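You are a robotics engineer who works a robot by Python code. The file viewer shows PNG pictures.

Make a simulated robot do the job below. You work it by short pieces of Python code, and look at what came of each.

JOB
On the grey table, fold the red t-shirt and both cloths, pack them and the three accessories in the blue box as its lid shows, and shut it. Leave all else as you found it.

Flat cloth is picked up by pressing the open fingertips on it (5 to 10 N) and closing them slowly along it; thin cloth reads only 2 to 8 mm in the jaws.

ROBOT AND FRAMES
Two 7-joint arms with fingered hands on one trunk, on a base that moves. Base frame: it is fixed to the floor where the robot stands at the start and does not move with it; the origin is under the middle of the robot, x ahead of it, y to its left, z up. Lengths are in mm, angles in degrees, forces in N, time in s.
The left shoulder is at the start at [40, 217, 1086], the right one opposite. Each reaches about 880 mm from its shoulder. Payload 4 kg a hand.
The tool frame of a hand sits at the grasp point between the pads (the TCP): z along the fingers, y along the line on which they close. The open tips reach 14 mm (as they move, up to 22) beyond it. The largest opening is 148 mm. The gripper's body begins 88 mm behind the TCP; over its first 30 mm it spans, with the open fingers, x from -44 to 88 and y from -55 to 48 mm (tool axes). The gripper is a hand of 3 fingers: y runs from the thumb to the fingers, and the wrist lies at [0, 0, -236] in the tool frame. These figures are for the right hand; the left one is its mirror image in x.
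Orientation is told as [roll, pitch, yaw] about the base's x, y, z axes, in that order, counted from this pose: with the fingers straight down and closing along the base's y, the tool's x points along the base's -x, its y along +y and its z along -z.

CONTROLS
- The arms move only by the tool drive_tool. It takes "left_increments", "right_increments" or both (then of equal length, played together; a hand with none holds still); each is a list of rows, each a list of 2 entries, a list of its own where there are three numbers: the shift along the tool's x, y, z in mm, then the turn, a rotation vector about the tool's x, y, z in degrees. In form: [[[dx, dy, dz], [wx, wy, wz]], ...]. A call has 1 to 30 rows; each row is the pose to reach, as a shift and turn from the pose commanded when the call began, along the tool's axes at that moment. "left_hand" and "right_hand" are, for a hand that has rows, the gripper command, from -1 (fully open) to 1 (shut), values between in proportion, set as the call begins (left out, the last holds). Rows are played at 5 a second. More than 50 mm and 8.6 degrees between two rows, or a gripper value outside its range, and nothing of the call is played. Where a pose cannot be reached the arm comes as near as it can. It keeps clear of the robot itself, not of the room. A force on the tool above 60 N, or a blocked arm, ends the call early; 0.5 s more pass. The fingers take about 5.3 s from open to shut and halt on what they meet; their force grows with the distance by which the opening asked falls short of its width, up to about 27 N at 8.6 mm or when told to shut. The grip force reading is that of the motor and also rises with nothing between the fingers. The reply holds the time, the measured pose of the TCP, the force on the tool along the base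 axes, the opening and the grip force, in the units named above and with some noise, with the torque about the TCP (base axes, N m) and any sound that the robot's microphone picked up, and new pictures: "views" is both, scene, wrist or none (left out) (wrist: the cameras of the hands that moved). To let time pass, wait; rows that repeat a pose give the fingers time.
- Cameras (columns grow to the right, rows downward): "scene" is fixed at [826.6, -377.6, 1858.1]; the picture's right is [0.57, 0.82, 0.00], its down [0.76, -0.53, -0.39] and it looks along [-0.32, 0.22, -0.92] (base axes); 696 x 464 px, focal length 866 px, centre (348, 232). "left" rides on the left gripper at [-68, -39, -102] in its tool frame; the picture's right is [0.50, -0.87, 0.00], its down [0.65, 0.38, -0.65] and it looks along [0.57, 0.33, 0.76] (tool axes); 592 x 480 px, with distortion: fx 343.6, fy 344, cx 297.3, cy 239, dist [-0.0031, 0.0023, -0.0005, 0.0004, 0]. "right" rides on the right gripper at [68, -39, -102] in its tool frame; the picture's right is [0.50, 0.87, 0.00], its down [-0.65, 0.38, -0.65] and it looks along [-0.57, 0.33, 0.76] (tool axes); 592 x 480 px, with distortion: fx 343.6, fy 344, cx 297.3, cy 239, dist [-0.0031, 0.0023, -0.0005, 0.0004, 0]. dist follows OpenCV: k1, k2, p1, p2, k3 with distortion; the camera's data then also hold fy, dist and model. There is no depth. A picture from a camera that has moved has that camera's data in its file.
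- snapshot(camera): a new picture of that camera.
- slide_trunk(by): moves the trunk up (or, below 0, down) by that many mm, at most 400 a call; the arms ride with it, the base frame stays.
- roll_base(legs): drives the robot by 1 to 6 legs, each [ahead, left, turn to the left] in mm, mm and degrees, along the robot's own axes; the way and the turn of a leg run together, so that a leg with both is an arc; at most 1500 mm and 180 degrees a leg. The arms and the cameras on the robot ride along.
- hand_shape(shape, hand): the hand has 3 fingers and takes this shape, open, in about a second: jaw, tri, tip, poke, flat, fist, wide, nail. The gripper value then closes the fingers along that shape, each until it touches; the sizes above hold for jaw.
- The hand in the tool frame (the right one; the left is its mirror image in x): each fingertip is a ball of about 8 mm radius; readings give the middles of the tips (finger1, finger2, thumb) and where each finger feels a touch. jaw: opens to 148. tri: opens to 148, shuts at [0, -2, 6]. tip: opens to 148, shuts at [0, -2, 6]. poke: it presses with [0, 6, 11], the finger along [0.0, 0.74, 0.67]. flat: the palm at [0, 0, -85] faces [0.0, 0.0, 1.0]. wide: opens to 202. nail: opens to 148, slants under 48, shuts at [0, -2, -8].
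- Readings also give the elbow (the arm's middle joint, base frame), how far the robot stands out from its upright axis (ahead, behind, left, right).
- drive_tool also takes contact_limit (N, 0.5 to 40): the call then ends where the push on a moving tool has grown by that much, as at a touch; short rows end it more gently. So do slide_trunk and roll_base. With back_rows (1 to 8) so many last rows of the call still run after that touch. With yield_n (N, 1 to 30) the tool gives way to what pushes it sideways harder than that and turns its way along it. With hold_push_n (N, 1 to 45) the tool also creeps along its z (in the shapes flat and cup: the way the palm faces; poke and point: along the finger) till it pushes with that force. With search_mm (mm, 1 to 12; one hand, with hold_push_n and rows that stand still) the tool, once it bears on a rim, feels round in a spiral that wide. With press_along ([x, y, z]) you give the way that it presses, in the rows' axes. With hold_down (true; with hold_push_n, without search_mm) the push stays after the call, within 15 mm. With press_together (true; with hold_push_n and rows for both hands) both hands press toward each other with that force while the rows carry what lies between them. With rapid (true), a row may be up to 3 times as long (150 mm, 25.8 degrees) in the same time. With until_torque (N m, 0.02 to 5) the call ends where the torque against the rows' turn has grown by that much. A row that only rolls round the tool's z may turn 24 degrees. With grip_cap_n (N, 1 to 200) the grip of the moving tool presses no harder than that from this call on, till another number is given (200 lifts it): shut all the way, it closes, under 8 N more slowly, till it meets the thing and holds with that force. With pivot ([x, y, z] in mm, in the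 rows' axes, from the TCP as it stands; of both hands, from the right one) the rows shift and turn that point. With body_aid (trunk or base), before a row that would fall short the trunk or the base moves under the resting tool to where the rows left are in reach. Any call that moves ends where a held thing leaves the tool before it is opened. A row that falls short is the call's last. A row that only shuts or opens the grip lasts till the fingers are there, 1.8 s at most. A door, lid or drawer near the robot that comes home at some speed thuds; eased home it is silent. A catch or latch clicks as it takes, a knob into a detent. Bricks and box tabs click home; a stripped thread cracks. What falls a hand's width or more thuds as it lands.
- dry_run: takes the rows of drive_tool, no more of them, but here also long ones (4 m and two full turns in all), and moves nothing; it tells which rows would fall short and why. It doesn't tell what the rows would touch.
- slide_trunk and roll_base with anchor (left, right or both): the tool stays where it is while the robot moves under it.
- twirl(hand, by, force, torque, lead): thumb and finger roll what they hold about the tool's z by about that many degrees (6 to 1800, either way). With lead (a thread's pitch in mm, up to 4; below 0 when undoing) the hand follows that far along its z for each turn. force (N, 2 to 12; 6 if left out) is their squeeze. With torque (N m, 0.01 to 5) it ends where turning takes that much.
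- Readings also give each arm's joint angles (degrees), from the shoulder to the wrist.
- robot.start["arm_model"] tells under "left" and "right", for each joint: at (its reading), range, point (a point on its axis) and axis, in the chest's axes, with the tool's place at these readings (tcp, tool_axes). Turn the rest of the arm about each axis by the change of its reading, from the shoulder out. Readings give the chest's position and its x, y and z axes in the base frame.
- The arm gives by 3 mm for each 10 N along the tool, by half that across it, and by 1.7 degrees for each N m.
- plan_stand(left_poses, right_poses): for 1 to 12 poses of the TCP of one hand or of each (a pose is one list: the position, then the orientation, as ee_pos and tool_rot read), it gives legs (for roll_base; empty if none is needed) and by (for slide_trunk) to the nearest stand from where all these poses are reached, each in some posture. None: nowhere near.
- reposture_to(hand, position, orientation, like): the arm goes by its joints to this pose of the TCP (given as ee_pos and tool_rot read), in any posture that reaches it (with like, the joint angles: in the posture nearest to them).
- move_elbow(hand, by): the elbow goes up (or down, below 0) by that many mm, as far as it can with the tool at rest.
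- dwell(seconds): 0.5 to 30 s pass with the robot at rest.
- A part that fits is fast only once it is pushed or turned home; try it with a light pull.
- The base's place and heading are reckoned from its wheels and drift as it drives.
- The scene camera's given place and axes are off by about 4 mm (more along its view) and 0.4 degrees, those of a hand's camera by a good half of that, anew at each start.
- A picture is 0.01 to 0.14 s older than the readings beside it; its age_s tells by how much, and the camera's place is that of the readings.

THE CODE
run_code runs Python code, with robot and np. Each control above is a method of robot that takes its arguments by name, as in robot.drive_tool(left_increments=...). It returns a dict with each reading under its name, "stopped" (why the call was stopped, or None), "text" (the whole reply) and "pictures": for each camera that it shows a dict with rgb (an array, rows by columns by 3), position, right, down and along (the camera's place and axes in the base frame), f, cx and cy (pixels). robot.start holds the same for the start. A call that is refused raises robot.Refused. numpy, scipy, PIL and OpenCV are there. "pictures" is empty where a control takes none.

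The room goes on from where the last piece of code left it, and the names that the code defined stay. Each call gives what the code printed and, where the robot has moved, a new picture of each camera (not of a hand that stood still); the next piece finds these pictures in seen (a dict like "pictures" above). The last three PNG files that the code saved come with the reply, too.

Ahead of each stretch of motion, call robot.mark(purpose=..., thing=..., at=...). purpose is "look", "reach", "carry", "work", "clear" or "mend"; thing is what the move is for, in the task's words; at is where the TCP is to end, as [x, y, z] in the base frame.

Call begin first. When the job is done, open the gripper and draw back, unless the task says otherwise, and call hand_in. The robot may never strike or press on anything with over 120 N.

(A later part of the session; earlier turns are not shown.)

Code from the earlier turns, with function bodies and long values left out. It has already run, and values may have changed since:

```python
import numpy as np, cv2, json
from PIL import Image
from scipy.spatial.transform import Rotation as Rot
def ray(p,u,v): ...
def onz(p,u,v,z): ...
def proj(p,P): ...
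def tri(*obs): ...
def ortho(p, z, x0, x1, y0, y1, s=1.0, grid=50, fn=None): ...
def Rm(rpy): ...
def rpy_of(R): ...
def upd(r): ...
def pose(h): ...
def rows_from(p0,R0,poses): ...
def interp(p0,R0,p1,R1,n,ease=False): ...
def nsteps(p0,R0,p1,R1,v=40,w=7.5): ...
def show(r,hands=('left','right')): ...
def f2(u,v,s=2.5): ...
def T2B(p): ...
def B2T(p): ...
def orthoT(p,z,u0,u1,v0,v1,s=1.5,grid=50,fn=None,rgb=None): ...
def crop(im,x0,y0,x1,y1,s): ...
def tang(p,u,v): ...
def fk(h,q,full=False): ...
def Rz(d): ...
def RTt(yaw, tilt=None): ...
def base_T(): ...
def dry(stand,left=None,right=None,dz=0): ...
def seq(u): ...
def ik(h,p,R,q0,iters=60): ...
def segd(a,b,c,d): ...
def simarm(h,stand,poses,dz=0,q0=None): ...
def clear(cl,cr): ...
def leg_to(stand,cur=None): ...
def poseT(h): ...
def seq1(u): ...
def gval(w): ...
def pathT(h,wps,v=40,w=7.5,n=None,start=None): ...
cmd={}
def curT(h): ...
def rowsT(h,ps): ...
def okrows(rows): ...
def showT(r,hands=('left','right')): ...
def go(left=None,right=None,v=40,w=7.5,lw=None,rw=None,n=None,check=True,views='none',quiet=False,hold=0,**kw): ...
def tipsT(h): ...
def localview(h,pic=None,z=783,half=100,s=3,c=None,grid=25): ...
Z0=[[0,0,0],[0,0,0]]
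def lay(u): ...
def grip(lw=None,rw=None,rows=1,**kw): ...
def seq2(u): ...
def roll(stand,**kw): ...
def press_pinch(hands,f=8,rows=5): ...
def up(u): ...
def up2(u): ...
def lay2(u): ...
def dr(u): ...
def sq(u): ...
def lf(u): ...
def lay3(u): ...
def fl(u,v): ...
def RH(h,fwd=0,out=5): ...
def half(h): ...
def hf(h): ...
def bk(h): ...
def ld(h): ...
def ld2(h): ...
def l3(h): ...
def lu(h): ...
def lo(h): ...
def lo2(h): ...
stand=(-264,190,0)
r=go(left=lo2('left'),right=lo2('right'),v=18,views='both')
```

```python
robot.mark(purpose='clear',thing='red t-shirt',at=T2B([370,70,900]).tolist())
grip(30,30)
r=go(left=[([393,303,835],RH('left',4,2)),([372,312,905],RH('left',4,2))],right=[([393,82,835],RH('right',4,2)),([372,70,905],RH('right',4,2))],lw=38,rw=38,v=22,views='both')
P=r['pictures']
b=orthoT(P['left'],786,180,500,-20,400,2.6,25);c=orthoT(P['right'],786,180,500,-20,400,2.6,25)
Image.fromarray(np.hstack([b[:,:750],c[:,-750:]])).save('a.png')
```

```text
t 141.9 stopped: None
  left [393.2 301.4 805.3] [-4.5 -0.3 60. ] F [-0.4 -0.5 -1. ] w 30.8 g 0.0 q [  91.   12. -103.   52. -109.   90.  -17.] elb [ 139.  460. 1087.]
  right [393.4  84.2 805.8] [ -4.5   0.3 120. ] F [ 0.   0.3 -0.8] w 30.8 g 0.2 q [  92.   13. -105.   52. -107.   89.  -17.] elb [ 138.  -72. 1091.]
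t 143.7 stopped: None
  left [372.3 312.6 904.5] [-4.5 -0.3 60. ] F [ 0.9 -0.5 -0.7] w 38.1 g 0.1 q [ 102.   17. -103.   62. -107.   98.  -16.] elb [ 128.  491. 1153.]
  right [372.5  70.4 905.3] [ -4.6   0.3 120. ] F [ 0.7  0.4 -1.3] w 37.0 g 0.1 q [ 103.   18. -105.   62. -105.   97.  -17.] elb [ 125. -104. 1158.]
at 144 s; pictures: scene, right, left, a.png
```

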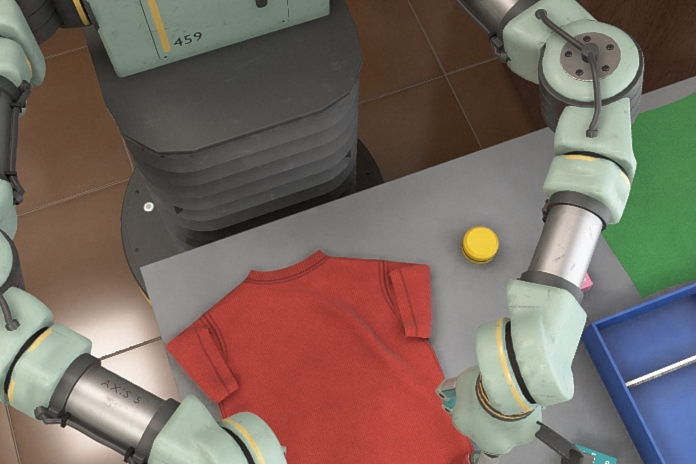

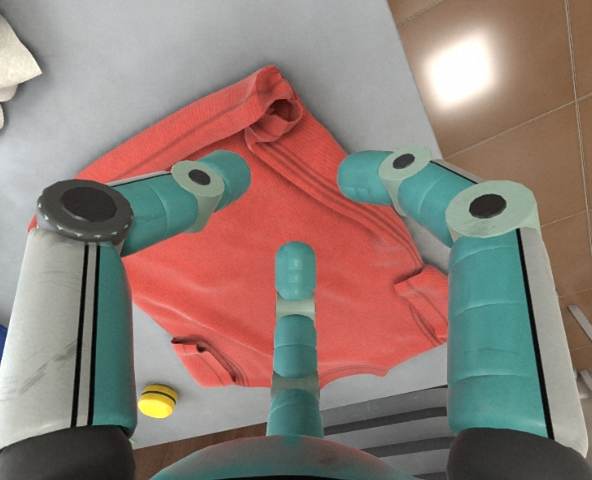

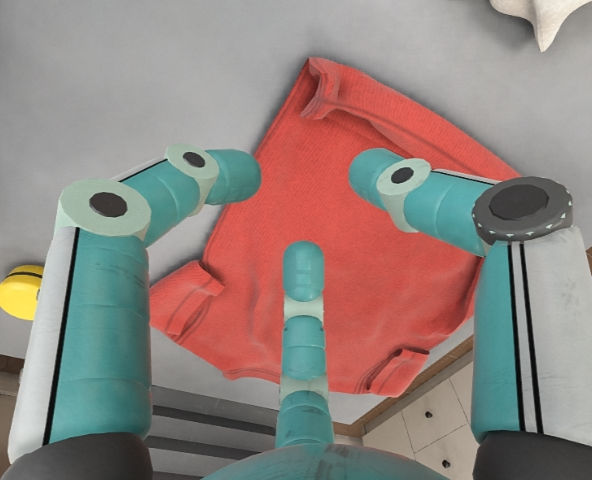

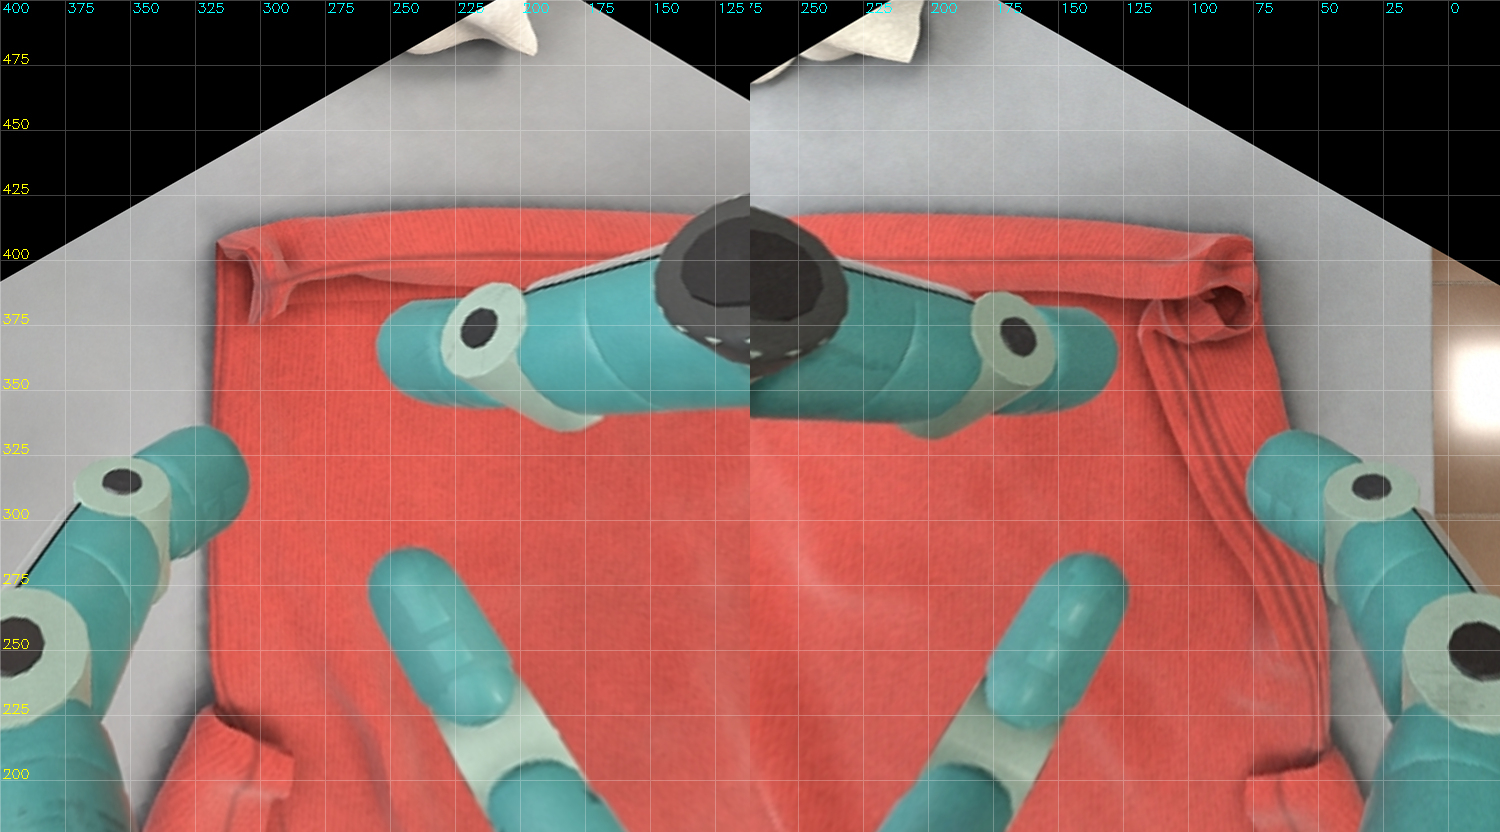

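```python
SHUT={'right':np.array([[7,4,6],[-7,4,6],[0,-8,6.]])}; SHUT['left']=SHUT['right']*[-1,1,1]
def low_off(R,tips): return (np.array(tips)@R.T)[:,2].min()-8
def sw(h,u,zlow,f=30):
    v=277 if h=='left' else 128
    R=RH(h,f,5); return ([u,v,zlow-low_off(R,SHUT[h])],R)
print(sw('left',360,786))
robot.mark(purpose='mend',thing='red t-shirt',at=T2B([462,128,802]).tolist())
r=go(left=[sw('left',350,815),sw('left',358,786)],right=[sw('right',350,815),sw('right',358,786)],lw=0,rw=0,v=18,w=5,views='both')
```

```text
([360, 277, np.float64(802.351820826731)], array([[-0.5, -0.7,  0.5],
       [-0.9,  0.5, -0.1],
       [-0.2, -0.5, -0.9]]))
t 146.6 stopped: None
  left [358.2 278.  801.8] [-28.6 -10.6  61.5] F [-0.7  0.9  0. ] w 0.0 g 27.1 q [  90.   25. -104.   96. -143.   75.   29.] elb [ 119.  543. 1077.]
  right [359.  128.1 801.9] [-28.6  10.7 118.5] F [ 0.5  0.2 -1.4] w 0.0 g 26.9 q [  91.   23. -106.   94. -141.   73.   32.] elb [ 123. -136. 1085.]
at 147 s; pictures: scene, right, left
```

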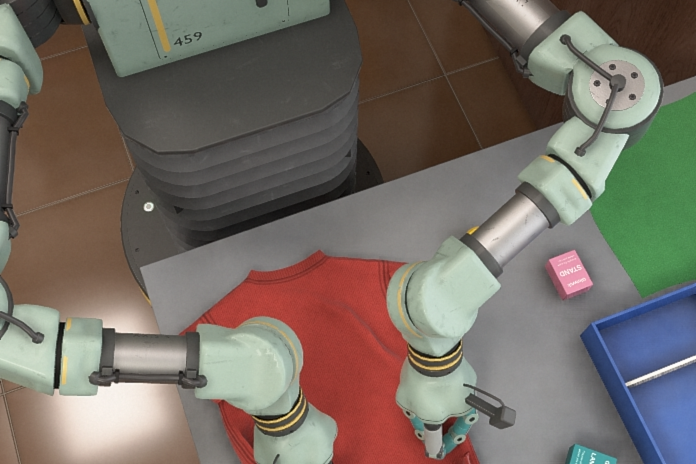

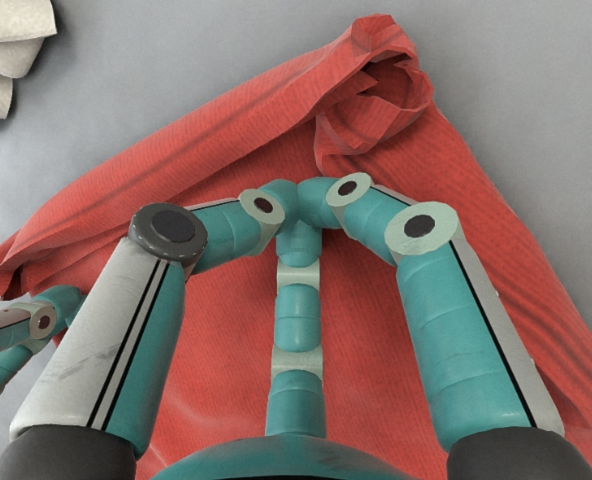

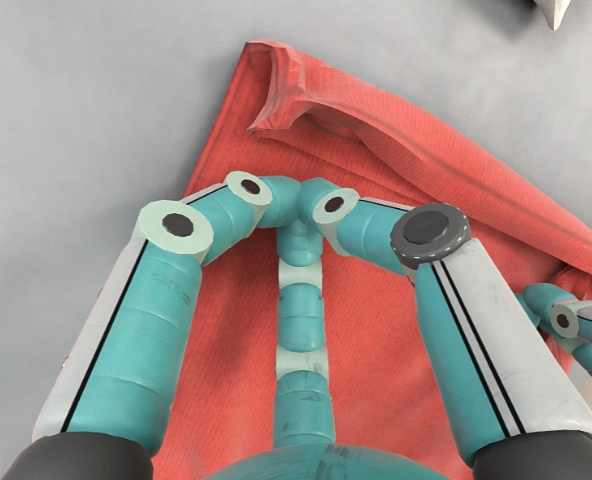

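```python
r=go(left=[sw('left',372,785),sw('left',410,789),sw('left',440,788),sw('left',466,786)],right=[sw('right',372,785),sw('right',410,789),sw('right',440,788),sw('right',466,786)],v=12,views='both')
```

```text
t 149.3 stopped: None
  left [466.4 277.9 802.1] [-28.5 -10.5  61.5] F [-0.2  1.3 -0.4] w 0.0 g 27.0 q [  86.   15. -100.   62. -128.   66.    6.] elb [ 136.  478. 1061.]
  right [467.3 128.2 801.9] [-28.6  10.7 118.5] F [-0.2 -0.1 -1.9] w 0.0 g 6.9 q [  87.   13. -102.   60. -126.   64.    8.] elb [ 137.  -72. 1065.]
at 149 s; pictures: scene, right, left
```

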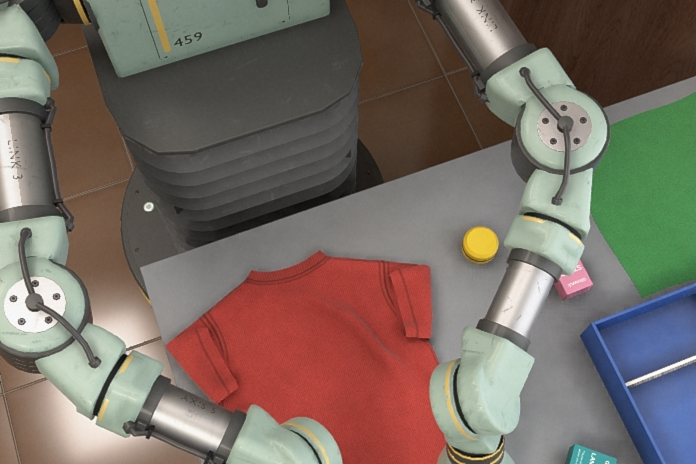

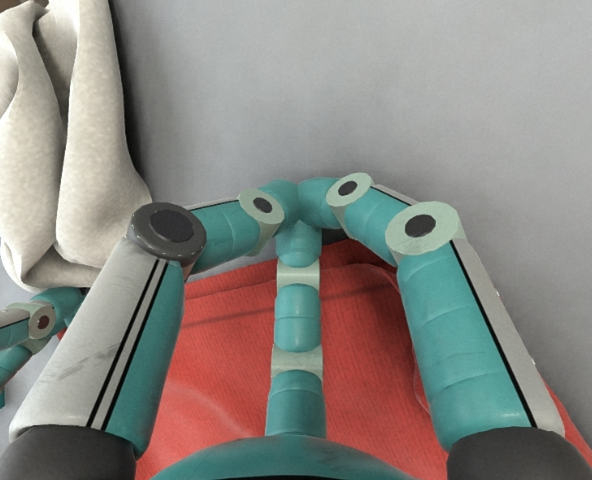

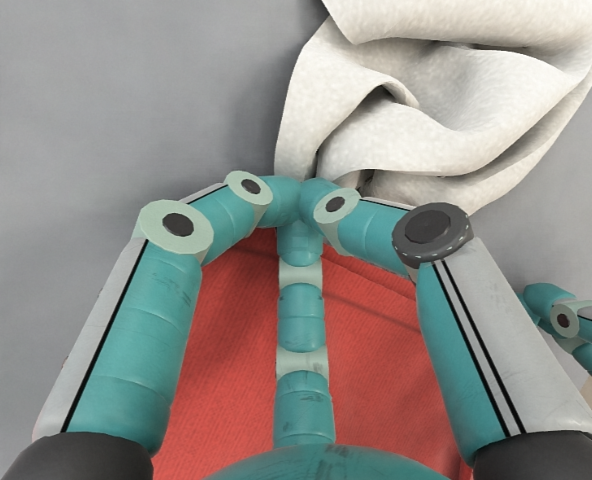

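```python
robot.mark(purpose='reach',thing='red t-shirt',at=T2B([125,118,800]).tolist())
r=go(left=[([455,282,850],RH('left',28)),([380,290,930],RH('left',20))],right=[([455,120,850],RH('right',28)),([380,100,930],RH('right',20))],lw=40,rw=40,v=28,views='both')
P=r['pictures'];L14,R14=P['left'],P['right']
b=orthoT(P['left'],786,200,520,-20,400,2.6,25);c=orthoT(P['right'],786,200,520,-20,400,2.6,25)
Image.fromarray(np.hstack([b[:,:750],c[:,-750:]])).save('a.png')
```

```text
t 151.4 stopped: None
  left [380.7 290.8 929.7] [-19.8  -5.7  60.2] F [ 0.3  0.2 -0.6] w 39.4 g 0.0 q [ 103.   23.  -99.   80. -118.   86.    3.] elb [ 116.  527. 1159.]
  right [381.  100.4 929.2] [-19.8   5.9 119.8] F [ 1.1  0.6 -1.6] w 40.0 g 0.1 q [ 104.   23. -101.   80. -116.   84.    4.] elb [ 115. -134. 1164.]
at 151 s; pictures: scene, right, left, a.png
```

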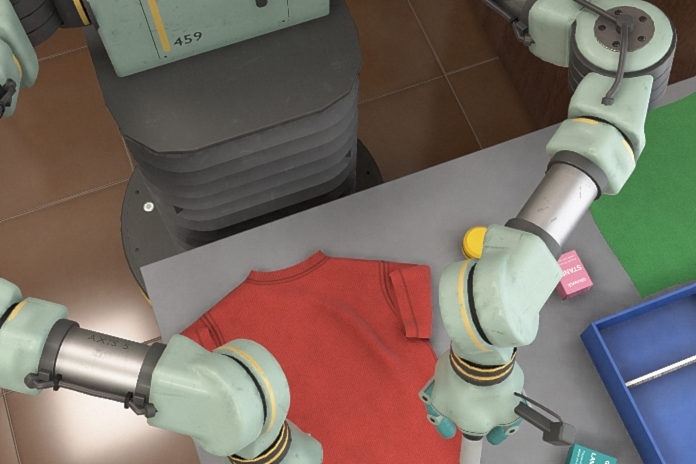

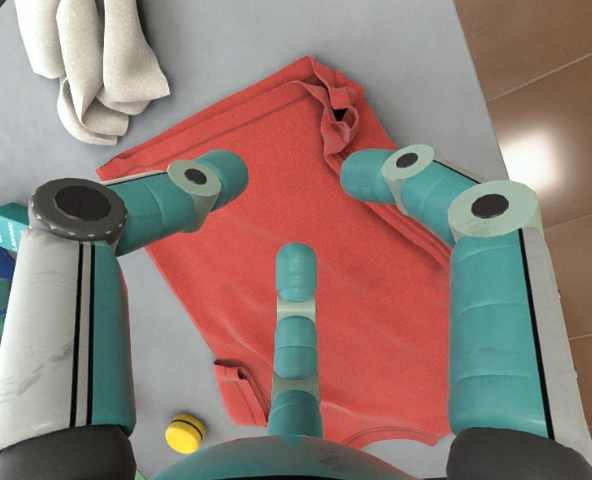

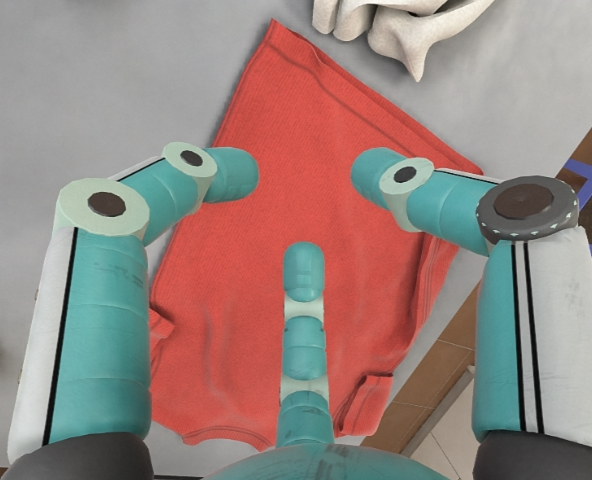

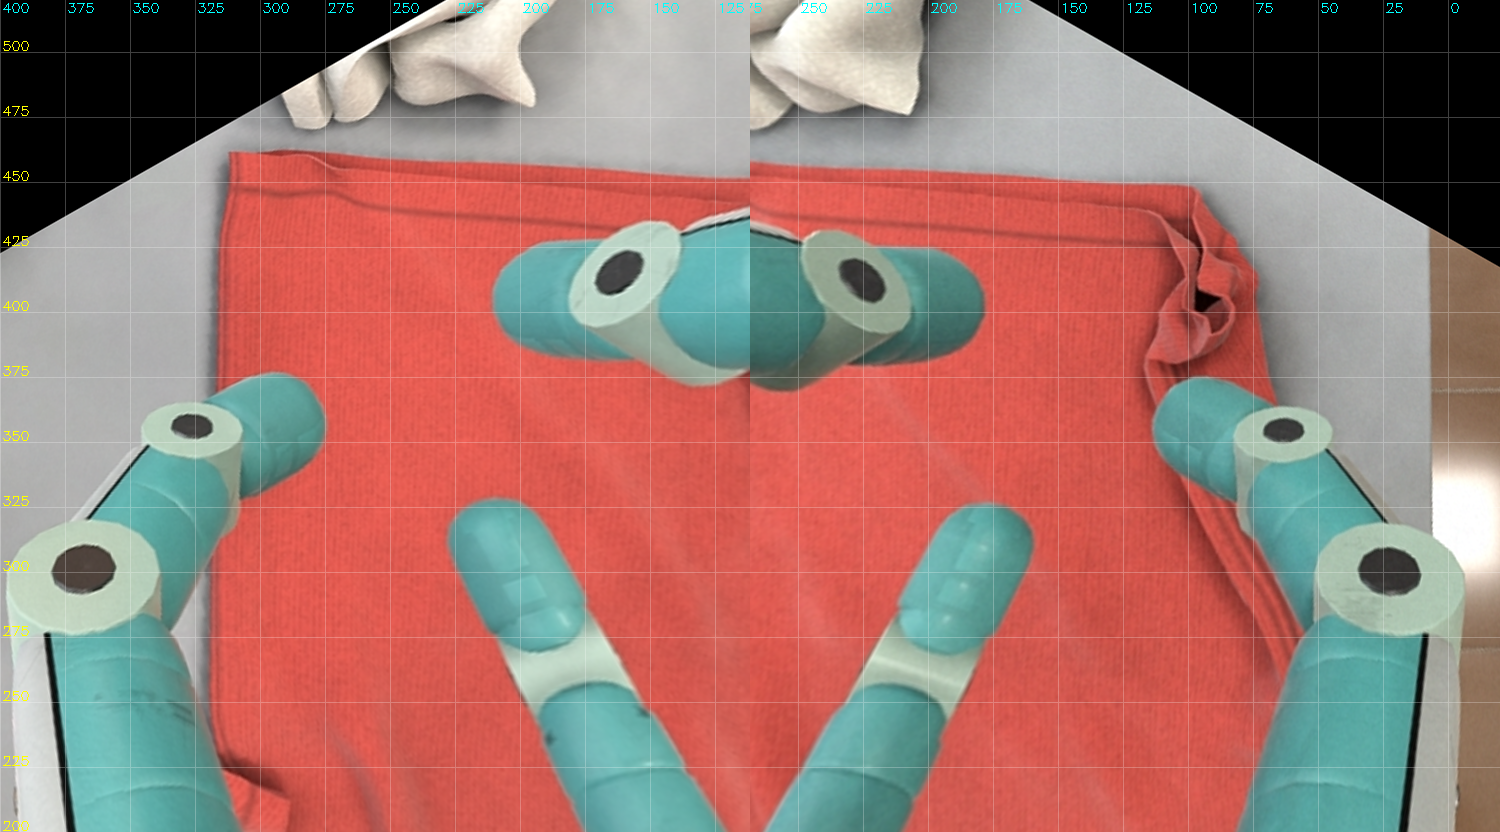

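```python
r=go(left=[([170,262,880],RH('left',0,4)),([128,252,803],RH('left',0,4))],right=[([170,108,880],RH('right',0,4)),([122,112,803],RH('right',0,4))],v=30)
robot.mark(purpose='work',thing='red t-shirt',at=T2B([62,114,797]).tolist())
r=upd(robot.drive_tool(left_increments=[Z0]*4,right_increments=[Z0]*4,hold_push_n=4));cmd.clear();showT(r)
pl,Rl=poseT('left');pr,Rr_=poseT('right')
r=go(left=[(pl+[-60,4,0],Rl)],right=[(pr+[-60,0,0],Rr_)],v=12,hold_push_n=4,views='both')
Image.fromarray(orthoT(r['pictures']['scene'],786,-30,450,-40,440,2.2,25)).save('a.png')
```

```text
t 154.4 stopped: None
  left [128.3 252.2 803.1] [-2.1  3.3 60. ] F [-0.6 -1.4 -0.4] w 39.4 g 0.1 q [  91.   26. -101.  120. -122.   91.   38.] elb [ 118.  544. 1090.]
  right [122.1 112.1 802.8] [ -2.1  -3.3 120. ] F [ 0.3  0.2 -0.5] w 40.0 g 0.1 q [  93.   30. -104.  124. -122.   89.   38.] elb [ 106. -177. 1098.]
t 155.5 stopped: None
  left [127.8 252.2 798. ] [-2.1  3.2 60. ] F [0.3 0.1 2.1] w 39.7 g 0.1 q [  91.   25. -101.  120. -123.   91.   39.] elb [ 119.  543. 1086.]
  right [122.3 112.4 798.3] [ -2.2  -3.2 120. ] F [ 0.2 -0.1  2.7] w 40.2 g 0.0 q [  92.   30. -104.  124. -122.   89.   38.] elb [ 107. -176. 1095.]
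t 157.4 stopped: None
  left [ 69.9 255.4 797.8] [-2.3  3.1 59.9] F [ 1.4 -0.9  6.4] w 39.7 g 0.1 q [  90.   25. -101.  132. -128.   94.   50.] elb [ 119.  542. 1079.]
  right [ 63.5 112.8 797.3] [ -2.3  -3.2 120.1] F [ 2.2 -0.4  5.8] w 40.5 g 0.1 q [  91.   29. -104.  135. -128.   92.   50.] elb [ 108. -173. 1086.]
at 157 s; pictures: scene, right, left, a.png
```

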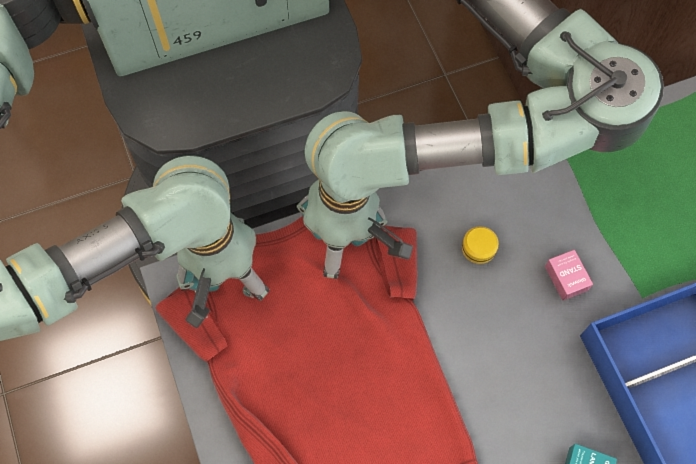

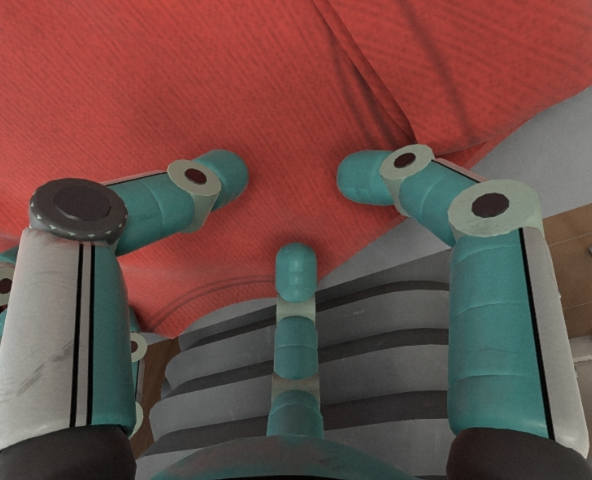

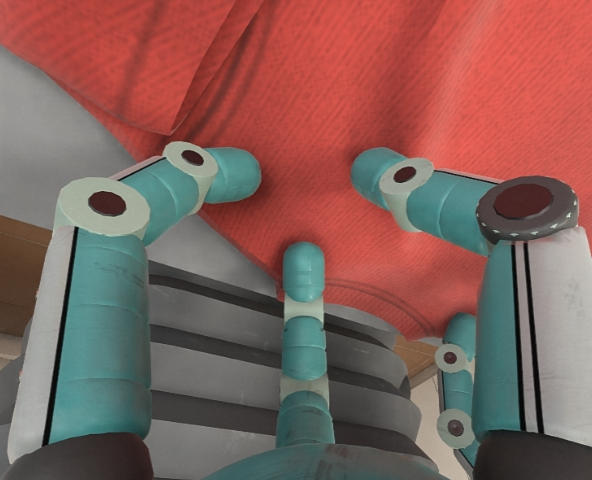

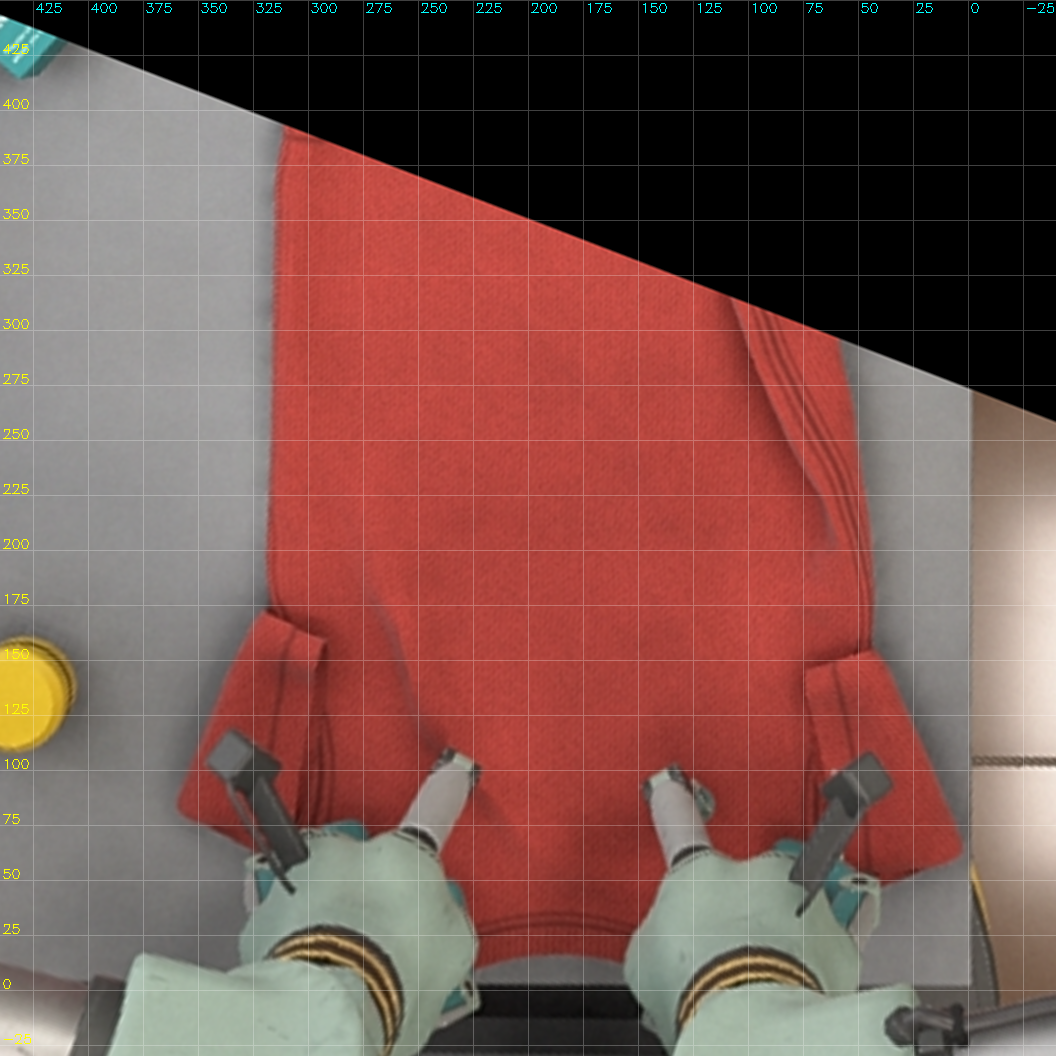

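```python
def RL(yaw,fwd=0,lean=0):
    # lean>0: wrist toward +v (left); fwd>0: fingers point away from the robot
    return Rot.from_rotvec(np.radians([0,-fwd,0])).as_matrix()@RTt(yaw,[-lean,0,0])
robot.mark(purpose='reach',thing='red t-shirt',at=T2B([114,300,800]).tolist())
r=go(left=[([85,262,850],RL(60,0,4)),([280,300,880],RL(70,3,2)),([392,304,845],RL(75,3,0))],right=[([66,113,850],RL(120,0,-4)),([85,170,885],RL(120,0,-8)),([114,300,850],RL(120,0,-6))],lw=36,rw=32,v=30,views='both')
P=r['pictures']
Image.fromarray(np.hstack([localview('left',P['left'],z=784),localview('right',P['right'],z=790)])).save('a.png')
```

```text
t 158.4 stopped: stopped in row 3 (left hand): the held thing left the tool; the commanded pose is now the measured one
  left [ 85.9 263.6 847.6] [-1.7  3.6 60.4] F [-0.3 -0.7 -1.1] w 34.3 g 0.1 q [  95.   28.  -97.  130. -119.   96.   44.] elb [ 112.  556. 1115.]
  right [ 64.5 112.4 838.6] [ -1.9  -3.6 120.1] F [-0.2 -0.1 -1.7] w 25.9 g 0.1 q [  95.   30.  -99.  136. -121.   94.   48.] elb [ 105. -177. 1114.]
at 158 s; pictures: scene, right, left, a.png
```

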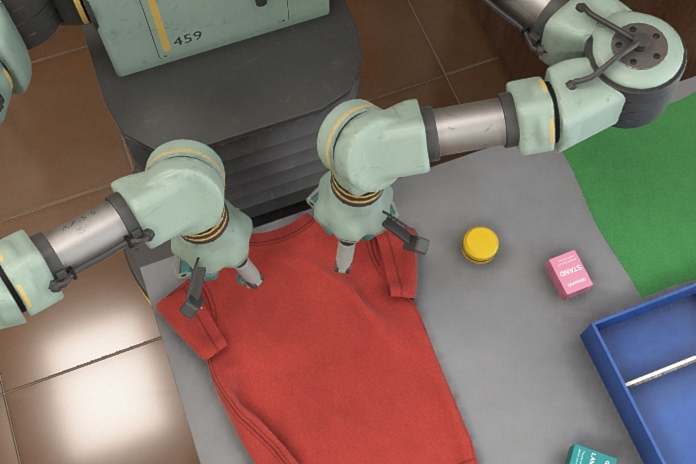

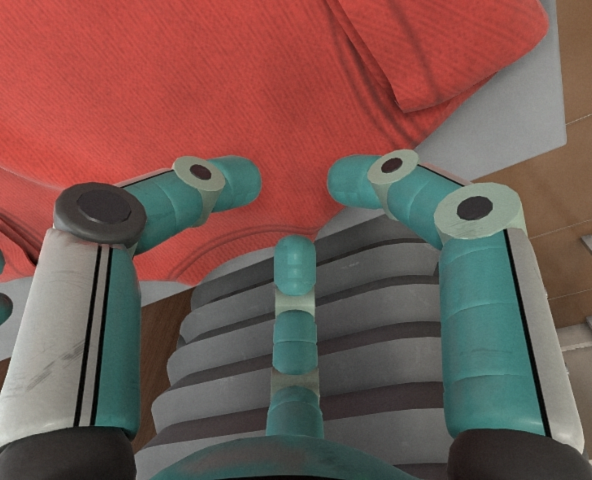

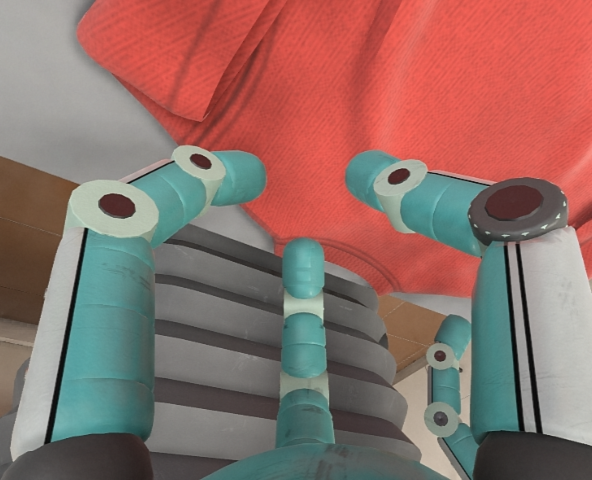

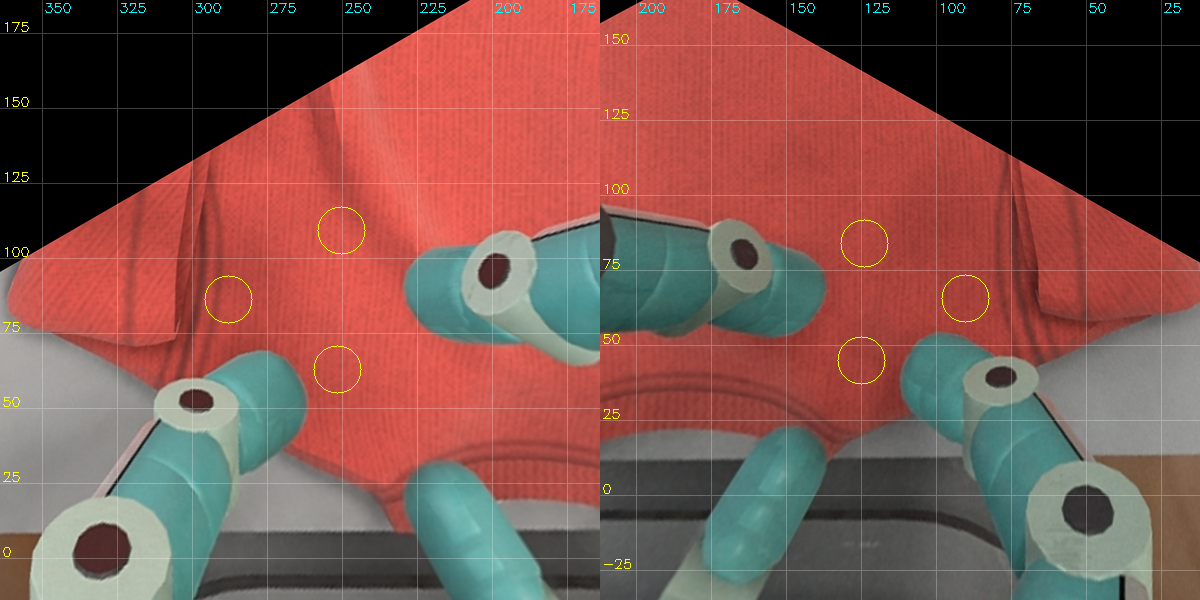

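```python
r=go(left=[([280,300,880],RL(70,3,2)),([392,304,845],RL(75,3,0))],right=[([80,150,880],RL(120,0,-8)),([114,300,850],RL(120,0,-6))],lw=36,rw=32,v=30,views='both')
P=r['pictures']
Image.fromarray(np.hstack([localview('left',P['left'],z=784),localview('right',P['right'],z=790)])).save('a.png')
```

```text
t 161.7 stopped: None
  left [392.7 304.2 845.1] [-2.8 -0.7 75. ] F [ 0.  -0.6 -0.7] w 34.6 g 0.2 q [  95.   10. -104.   50. -109.   97.   -6.] elb [ 139.  451. 1111.]
  right [113.8 301.2 850.1] [ -3.1  -5.2 120.2] F [ 0.3 -0.1 -0.3] w 31.3 g 0.0 q [  95.    2.  -95.  105. -116.   93.   45.] elb [ 140.   -0. 1116.]
at 162 s; pictures: scene, right, left, a.png
```

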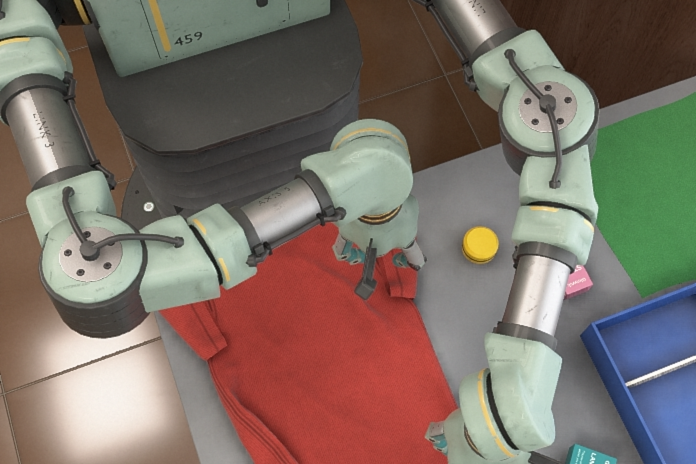

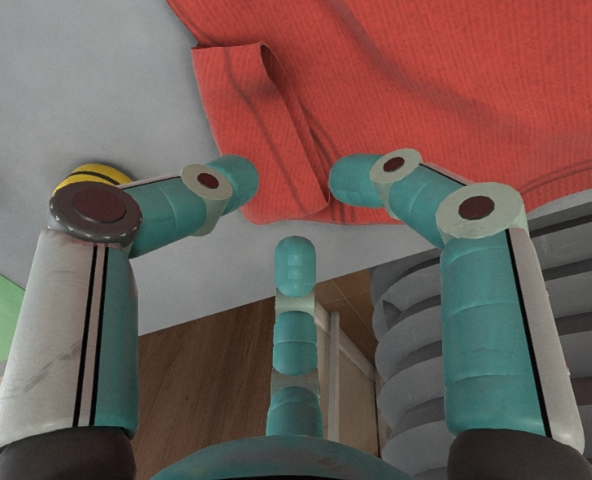

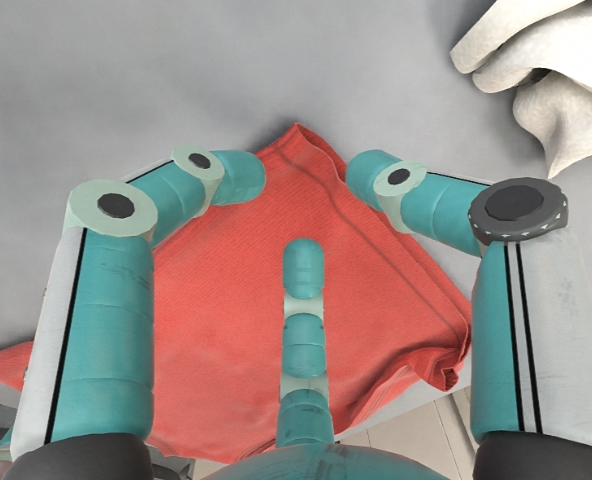

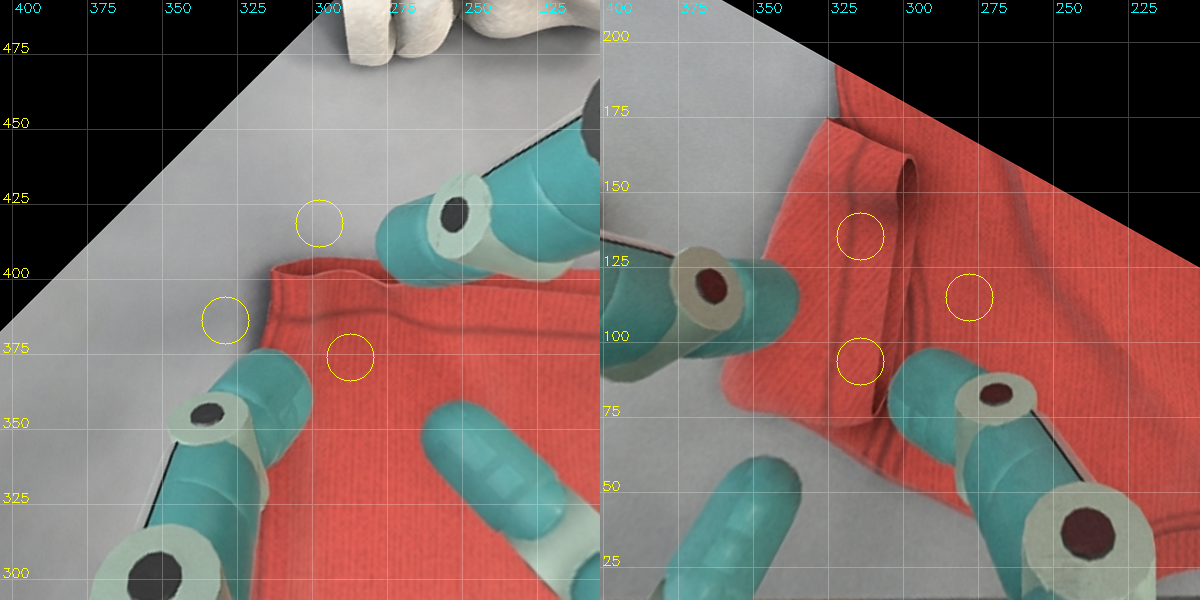

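```python
r=go(left=[([394,305,801],RL(75,2,0))],right=[([114,315,805],RL(120,0,-5))],v=15)
robot.mark(purpose='work',thing='red t-shirt',at=T2B([114,315,799]).tolist())
r=press_pinch(['left','right'],f=5,rows=5)
```

```text
t 163.8 stopped: None
  left [393.4 304.8 800.8] [-2.1 -0.6 75. ] F [ 0.7 -0.6 -0.2] w 34.6 g 0.1 q [  90.    9. -104.   47. -110.   94.   -6.] elb [ 141.  443. 1083.]
  right [113.9 315.8 805.1] [ -2.7  -4.4 120.2] F [ 0.3 -0.2 -0.3] w 31.3 g 0.1 q [  91.   -2.  -99.  101. -120.   90.   46.] elb [ 140.   20. 1087.]
t 165.5 stopped: None
  left [393.4 304.7 796.5] [-2.  -0.4 75.1] F [-0.3 -0.5  5.2] w 35.1 g 0.1 q [  90.    9. -104.   46. -109.   93.   -7.] elb [ 140.  442. 1079.]
  right [113.8 315.8 797.5] [ -2.7  -4.4 120.2] F [-0.2 -0.4  5.2] w 31.9 g 0.1 q [  90.   -2. -100.  101. -120.   90.   46.] elb [ 140.   21. 1082.]
t 167.7 stopped: None
  left [393.7 305.5 796.7] [-2.1 -0.7 75.1] F [-0.3  0.   4.5] w 0.0 g 27.3 q [  90.    9. -104.   46. -110.   93.   -6.] elb [ 141.  442. 1080.]
  right [114.9 316.5 798. ] [ -2.9  -4.5 120.2] F [ 0.9 -0.1  4.3] w 1.4 g 27.3 q [  90.   -2. -100.  101. -120.   90.   46.] elb [ 140.   21. 1082.]
[[[-7.2, 5.5, 7.3], [6.4, 6.0, 4.6], [0.3, -6.9, 5.6]], [[8.8, 4.6, 6.0], [-7.7, 4.6, 6.3], [-0.2, -8.4, 5.8]]]
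at 168 s; pictures: scene, right, left
```

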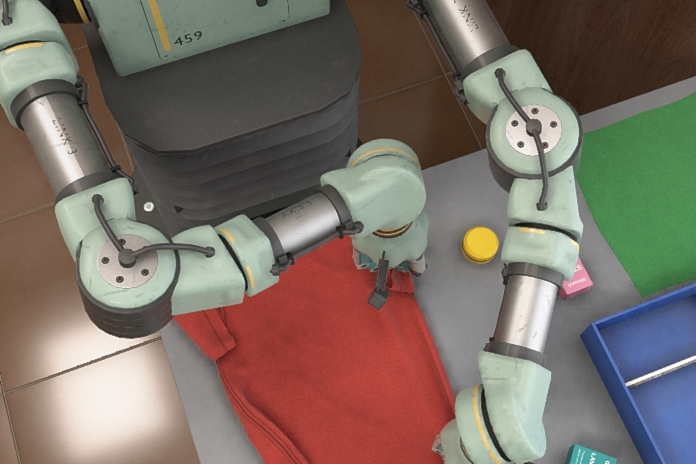

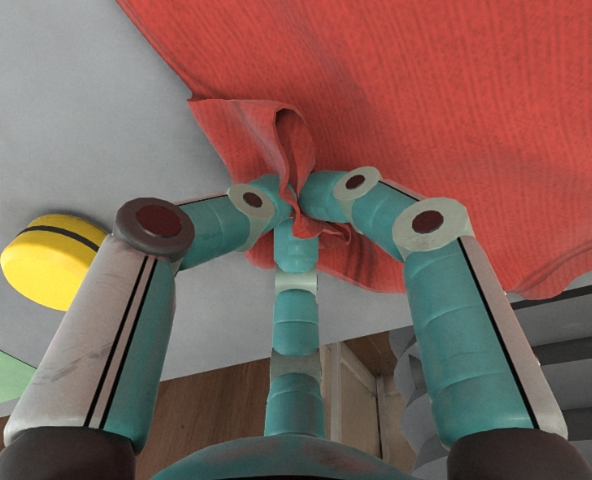

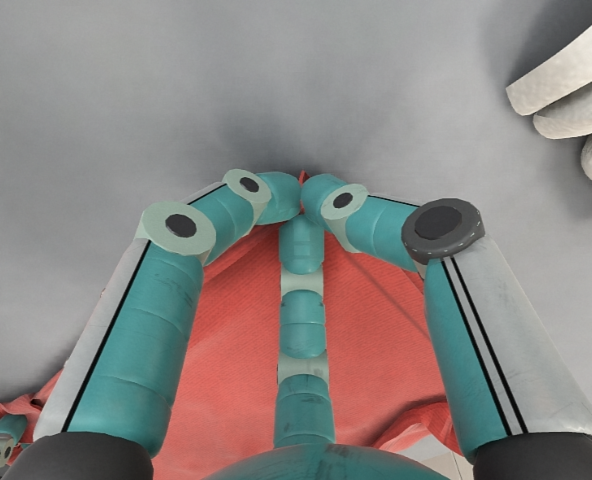

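```python
r=go(left=[([393,300,822],RL(75,4,-2)),([392,285,842],RL(75,6,-6))],right=[([116,314,825],RL(120,0,-7)),([122,298,862],RL(120,0,-12))],v=14,views='both')
```

```text
t 171.2 stopped: None
  left [392.4 284.3 840.5] [-4.1 -7.2 75.5] F [ 0.2  0.1 -0.4] w 0.0 g 27.6 q [  96.    6. -107.   51. -113.   96.    0.] elb [ 141.  426. 1115.]
  right [121.  298.  859.3] [ -5.8  -9.9 120.6] F [ 0.4  0.4 -2.1] w 1.4 g 26.9 q [  94.    6.  -93.  108. -116.   90.   45.] elb [ 141.  -27. 1109.]
at 171 s; pictures: scene, right, left
```

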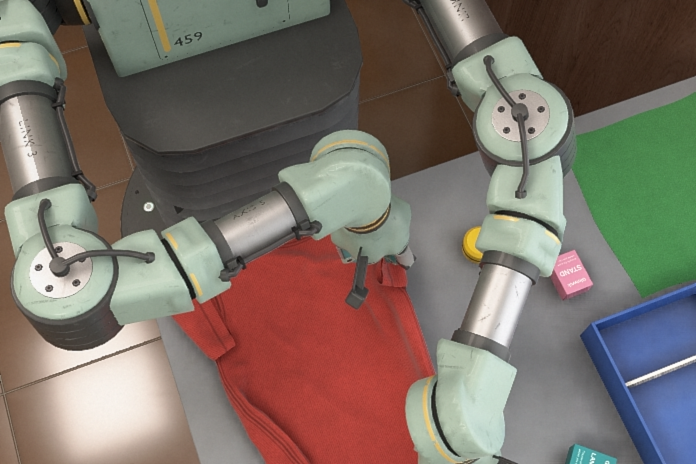

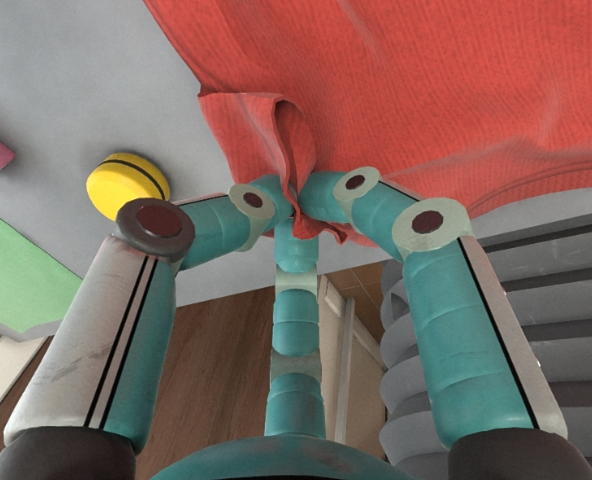

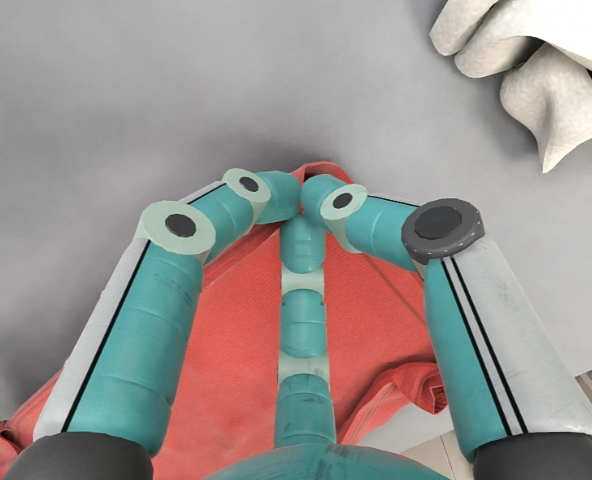

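```python
S15,R15,L15=seen['scene'],seen['right'],seen['left']
Image.fromarray(np.hstack([crop(R15['rgb'],140,0,440,270,3),crop(S15['rgb'],320,230,470,365,6)])).save('a.png')
for a,b in [((198,96),(407,288)),((150,10),(418,322))]:
    X,e=tri((R15,*a),(S15,*b));print(B2T(X),e)
print([B2T(onz(R15,198,96,z)) for z in (790,810,830)])
```

```text
[174.3 305.  852.4] [1.5, 1.5]
[205.8 311.4 825.2] [9.6, 9.6]
[array([162.7, 347.3, 790. ]), array([165.9, 334. , 810. ]), array([169.2, 320.7, 830. ])]
at 171 s; pictures: a.png
```

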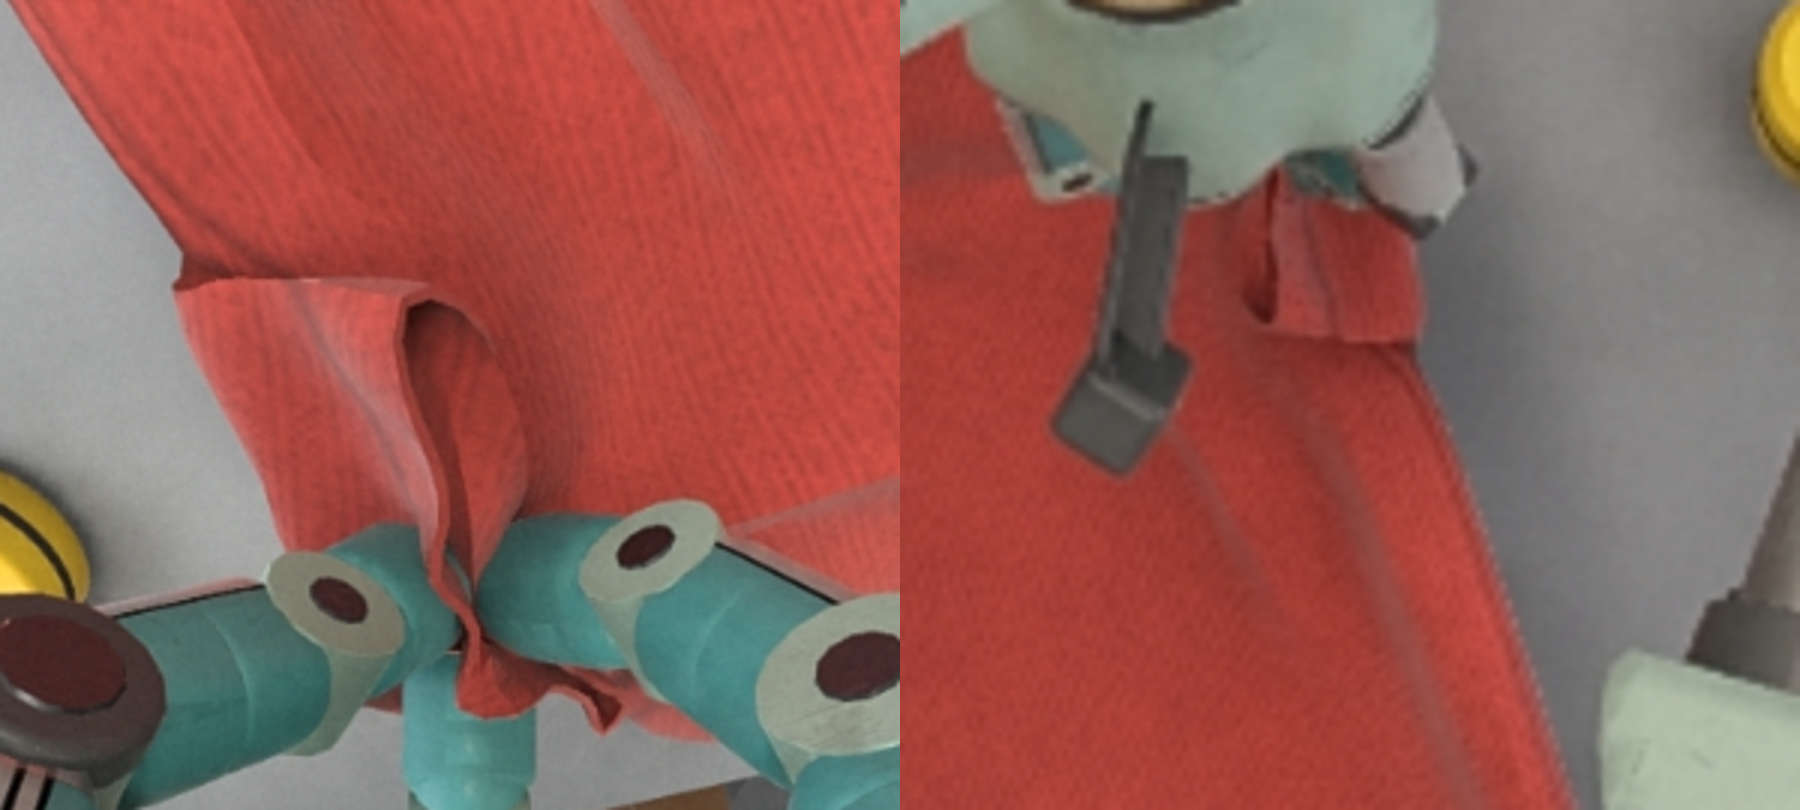

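```python
robot.mark(purpose='mend',thing='red t-shirt',at=T2B([115,312,812]).tolist())
r=go(right=[([116,312,822],RL(120,0,-9)),([115,315,804],RL(120,0,-9))],v=15)
grip(rw=15)
r=go(right=[([115,317,811],RL(120,0,-9))],v=8,views='wrist')
Image.fromarray(crop(r['pictures']['right']['rgb'],140,30,440,300,4)).save('a.png')
```

```text
t 172.7 stopped: None
  right [114.7 314.9 801.9] [ -4.3  -7.7 120.3] F [ 0.9 -0.2 -0.3] w 1.4 g 27.4 q [  89.    1.  -98.  103. -121.   88.   47.] elb [ 141.    3. 1077.]
t 174.2 stopped: None
  right [114.  314.9 801.5] [ -4.3  -7.7 120.3] F [-0.1 -0.  -0.9] w 15.1 g 5.2 q [  89.    1.  -98.  104. -121.   88.   48.] elb [ 141.    3. 1076.]
t 175.5 stopped: stopped in row 2 (right hand): the held thing left the tool; the commanded pose is now the measured one
  right [114.3 316.6 808.7] [ -4.3  -7.7 120.3] F [-0.1  0.1 -1.4] w 14.6 g 0.1 q [  90.    1.  -98.  103. -120.   88.   47.] elb [ 141.    4. 1081.]
at 175 s; pictures: scene, right, a.png
```

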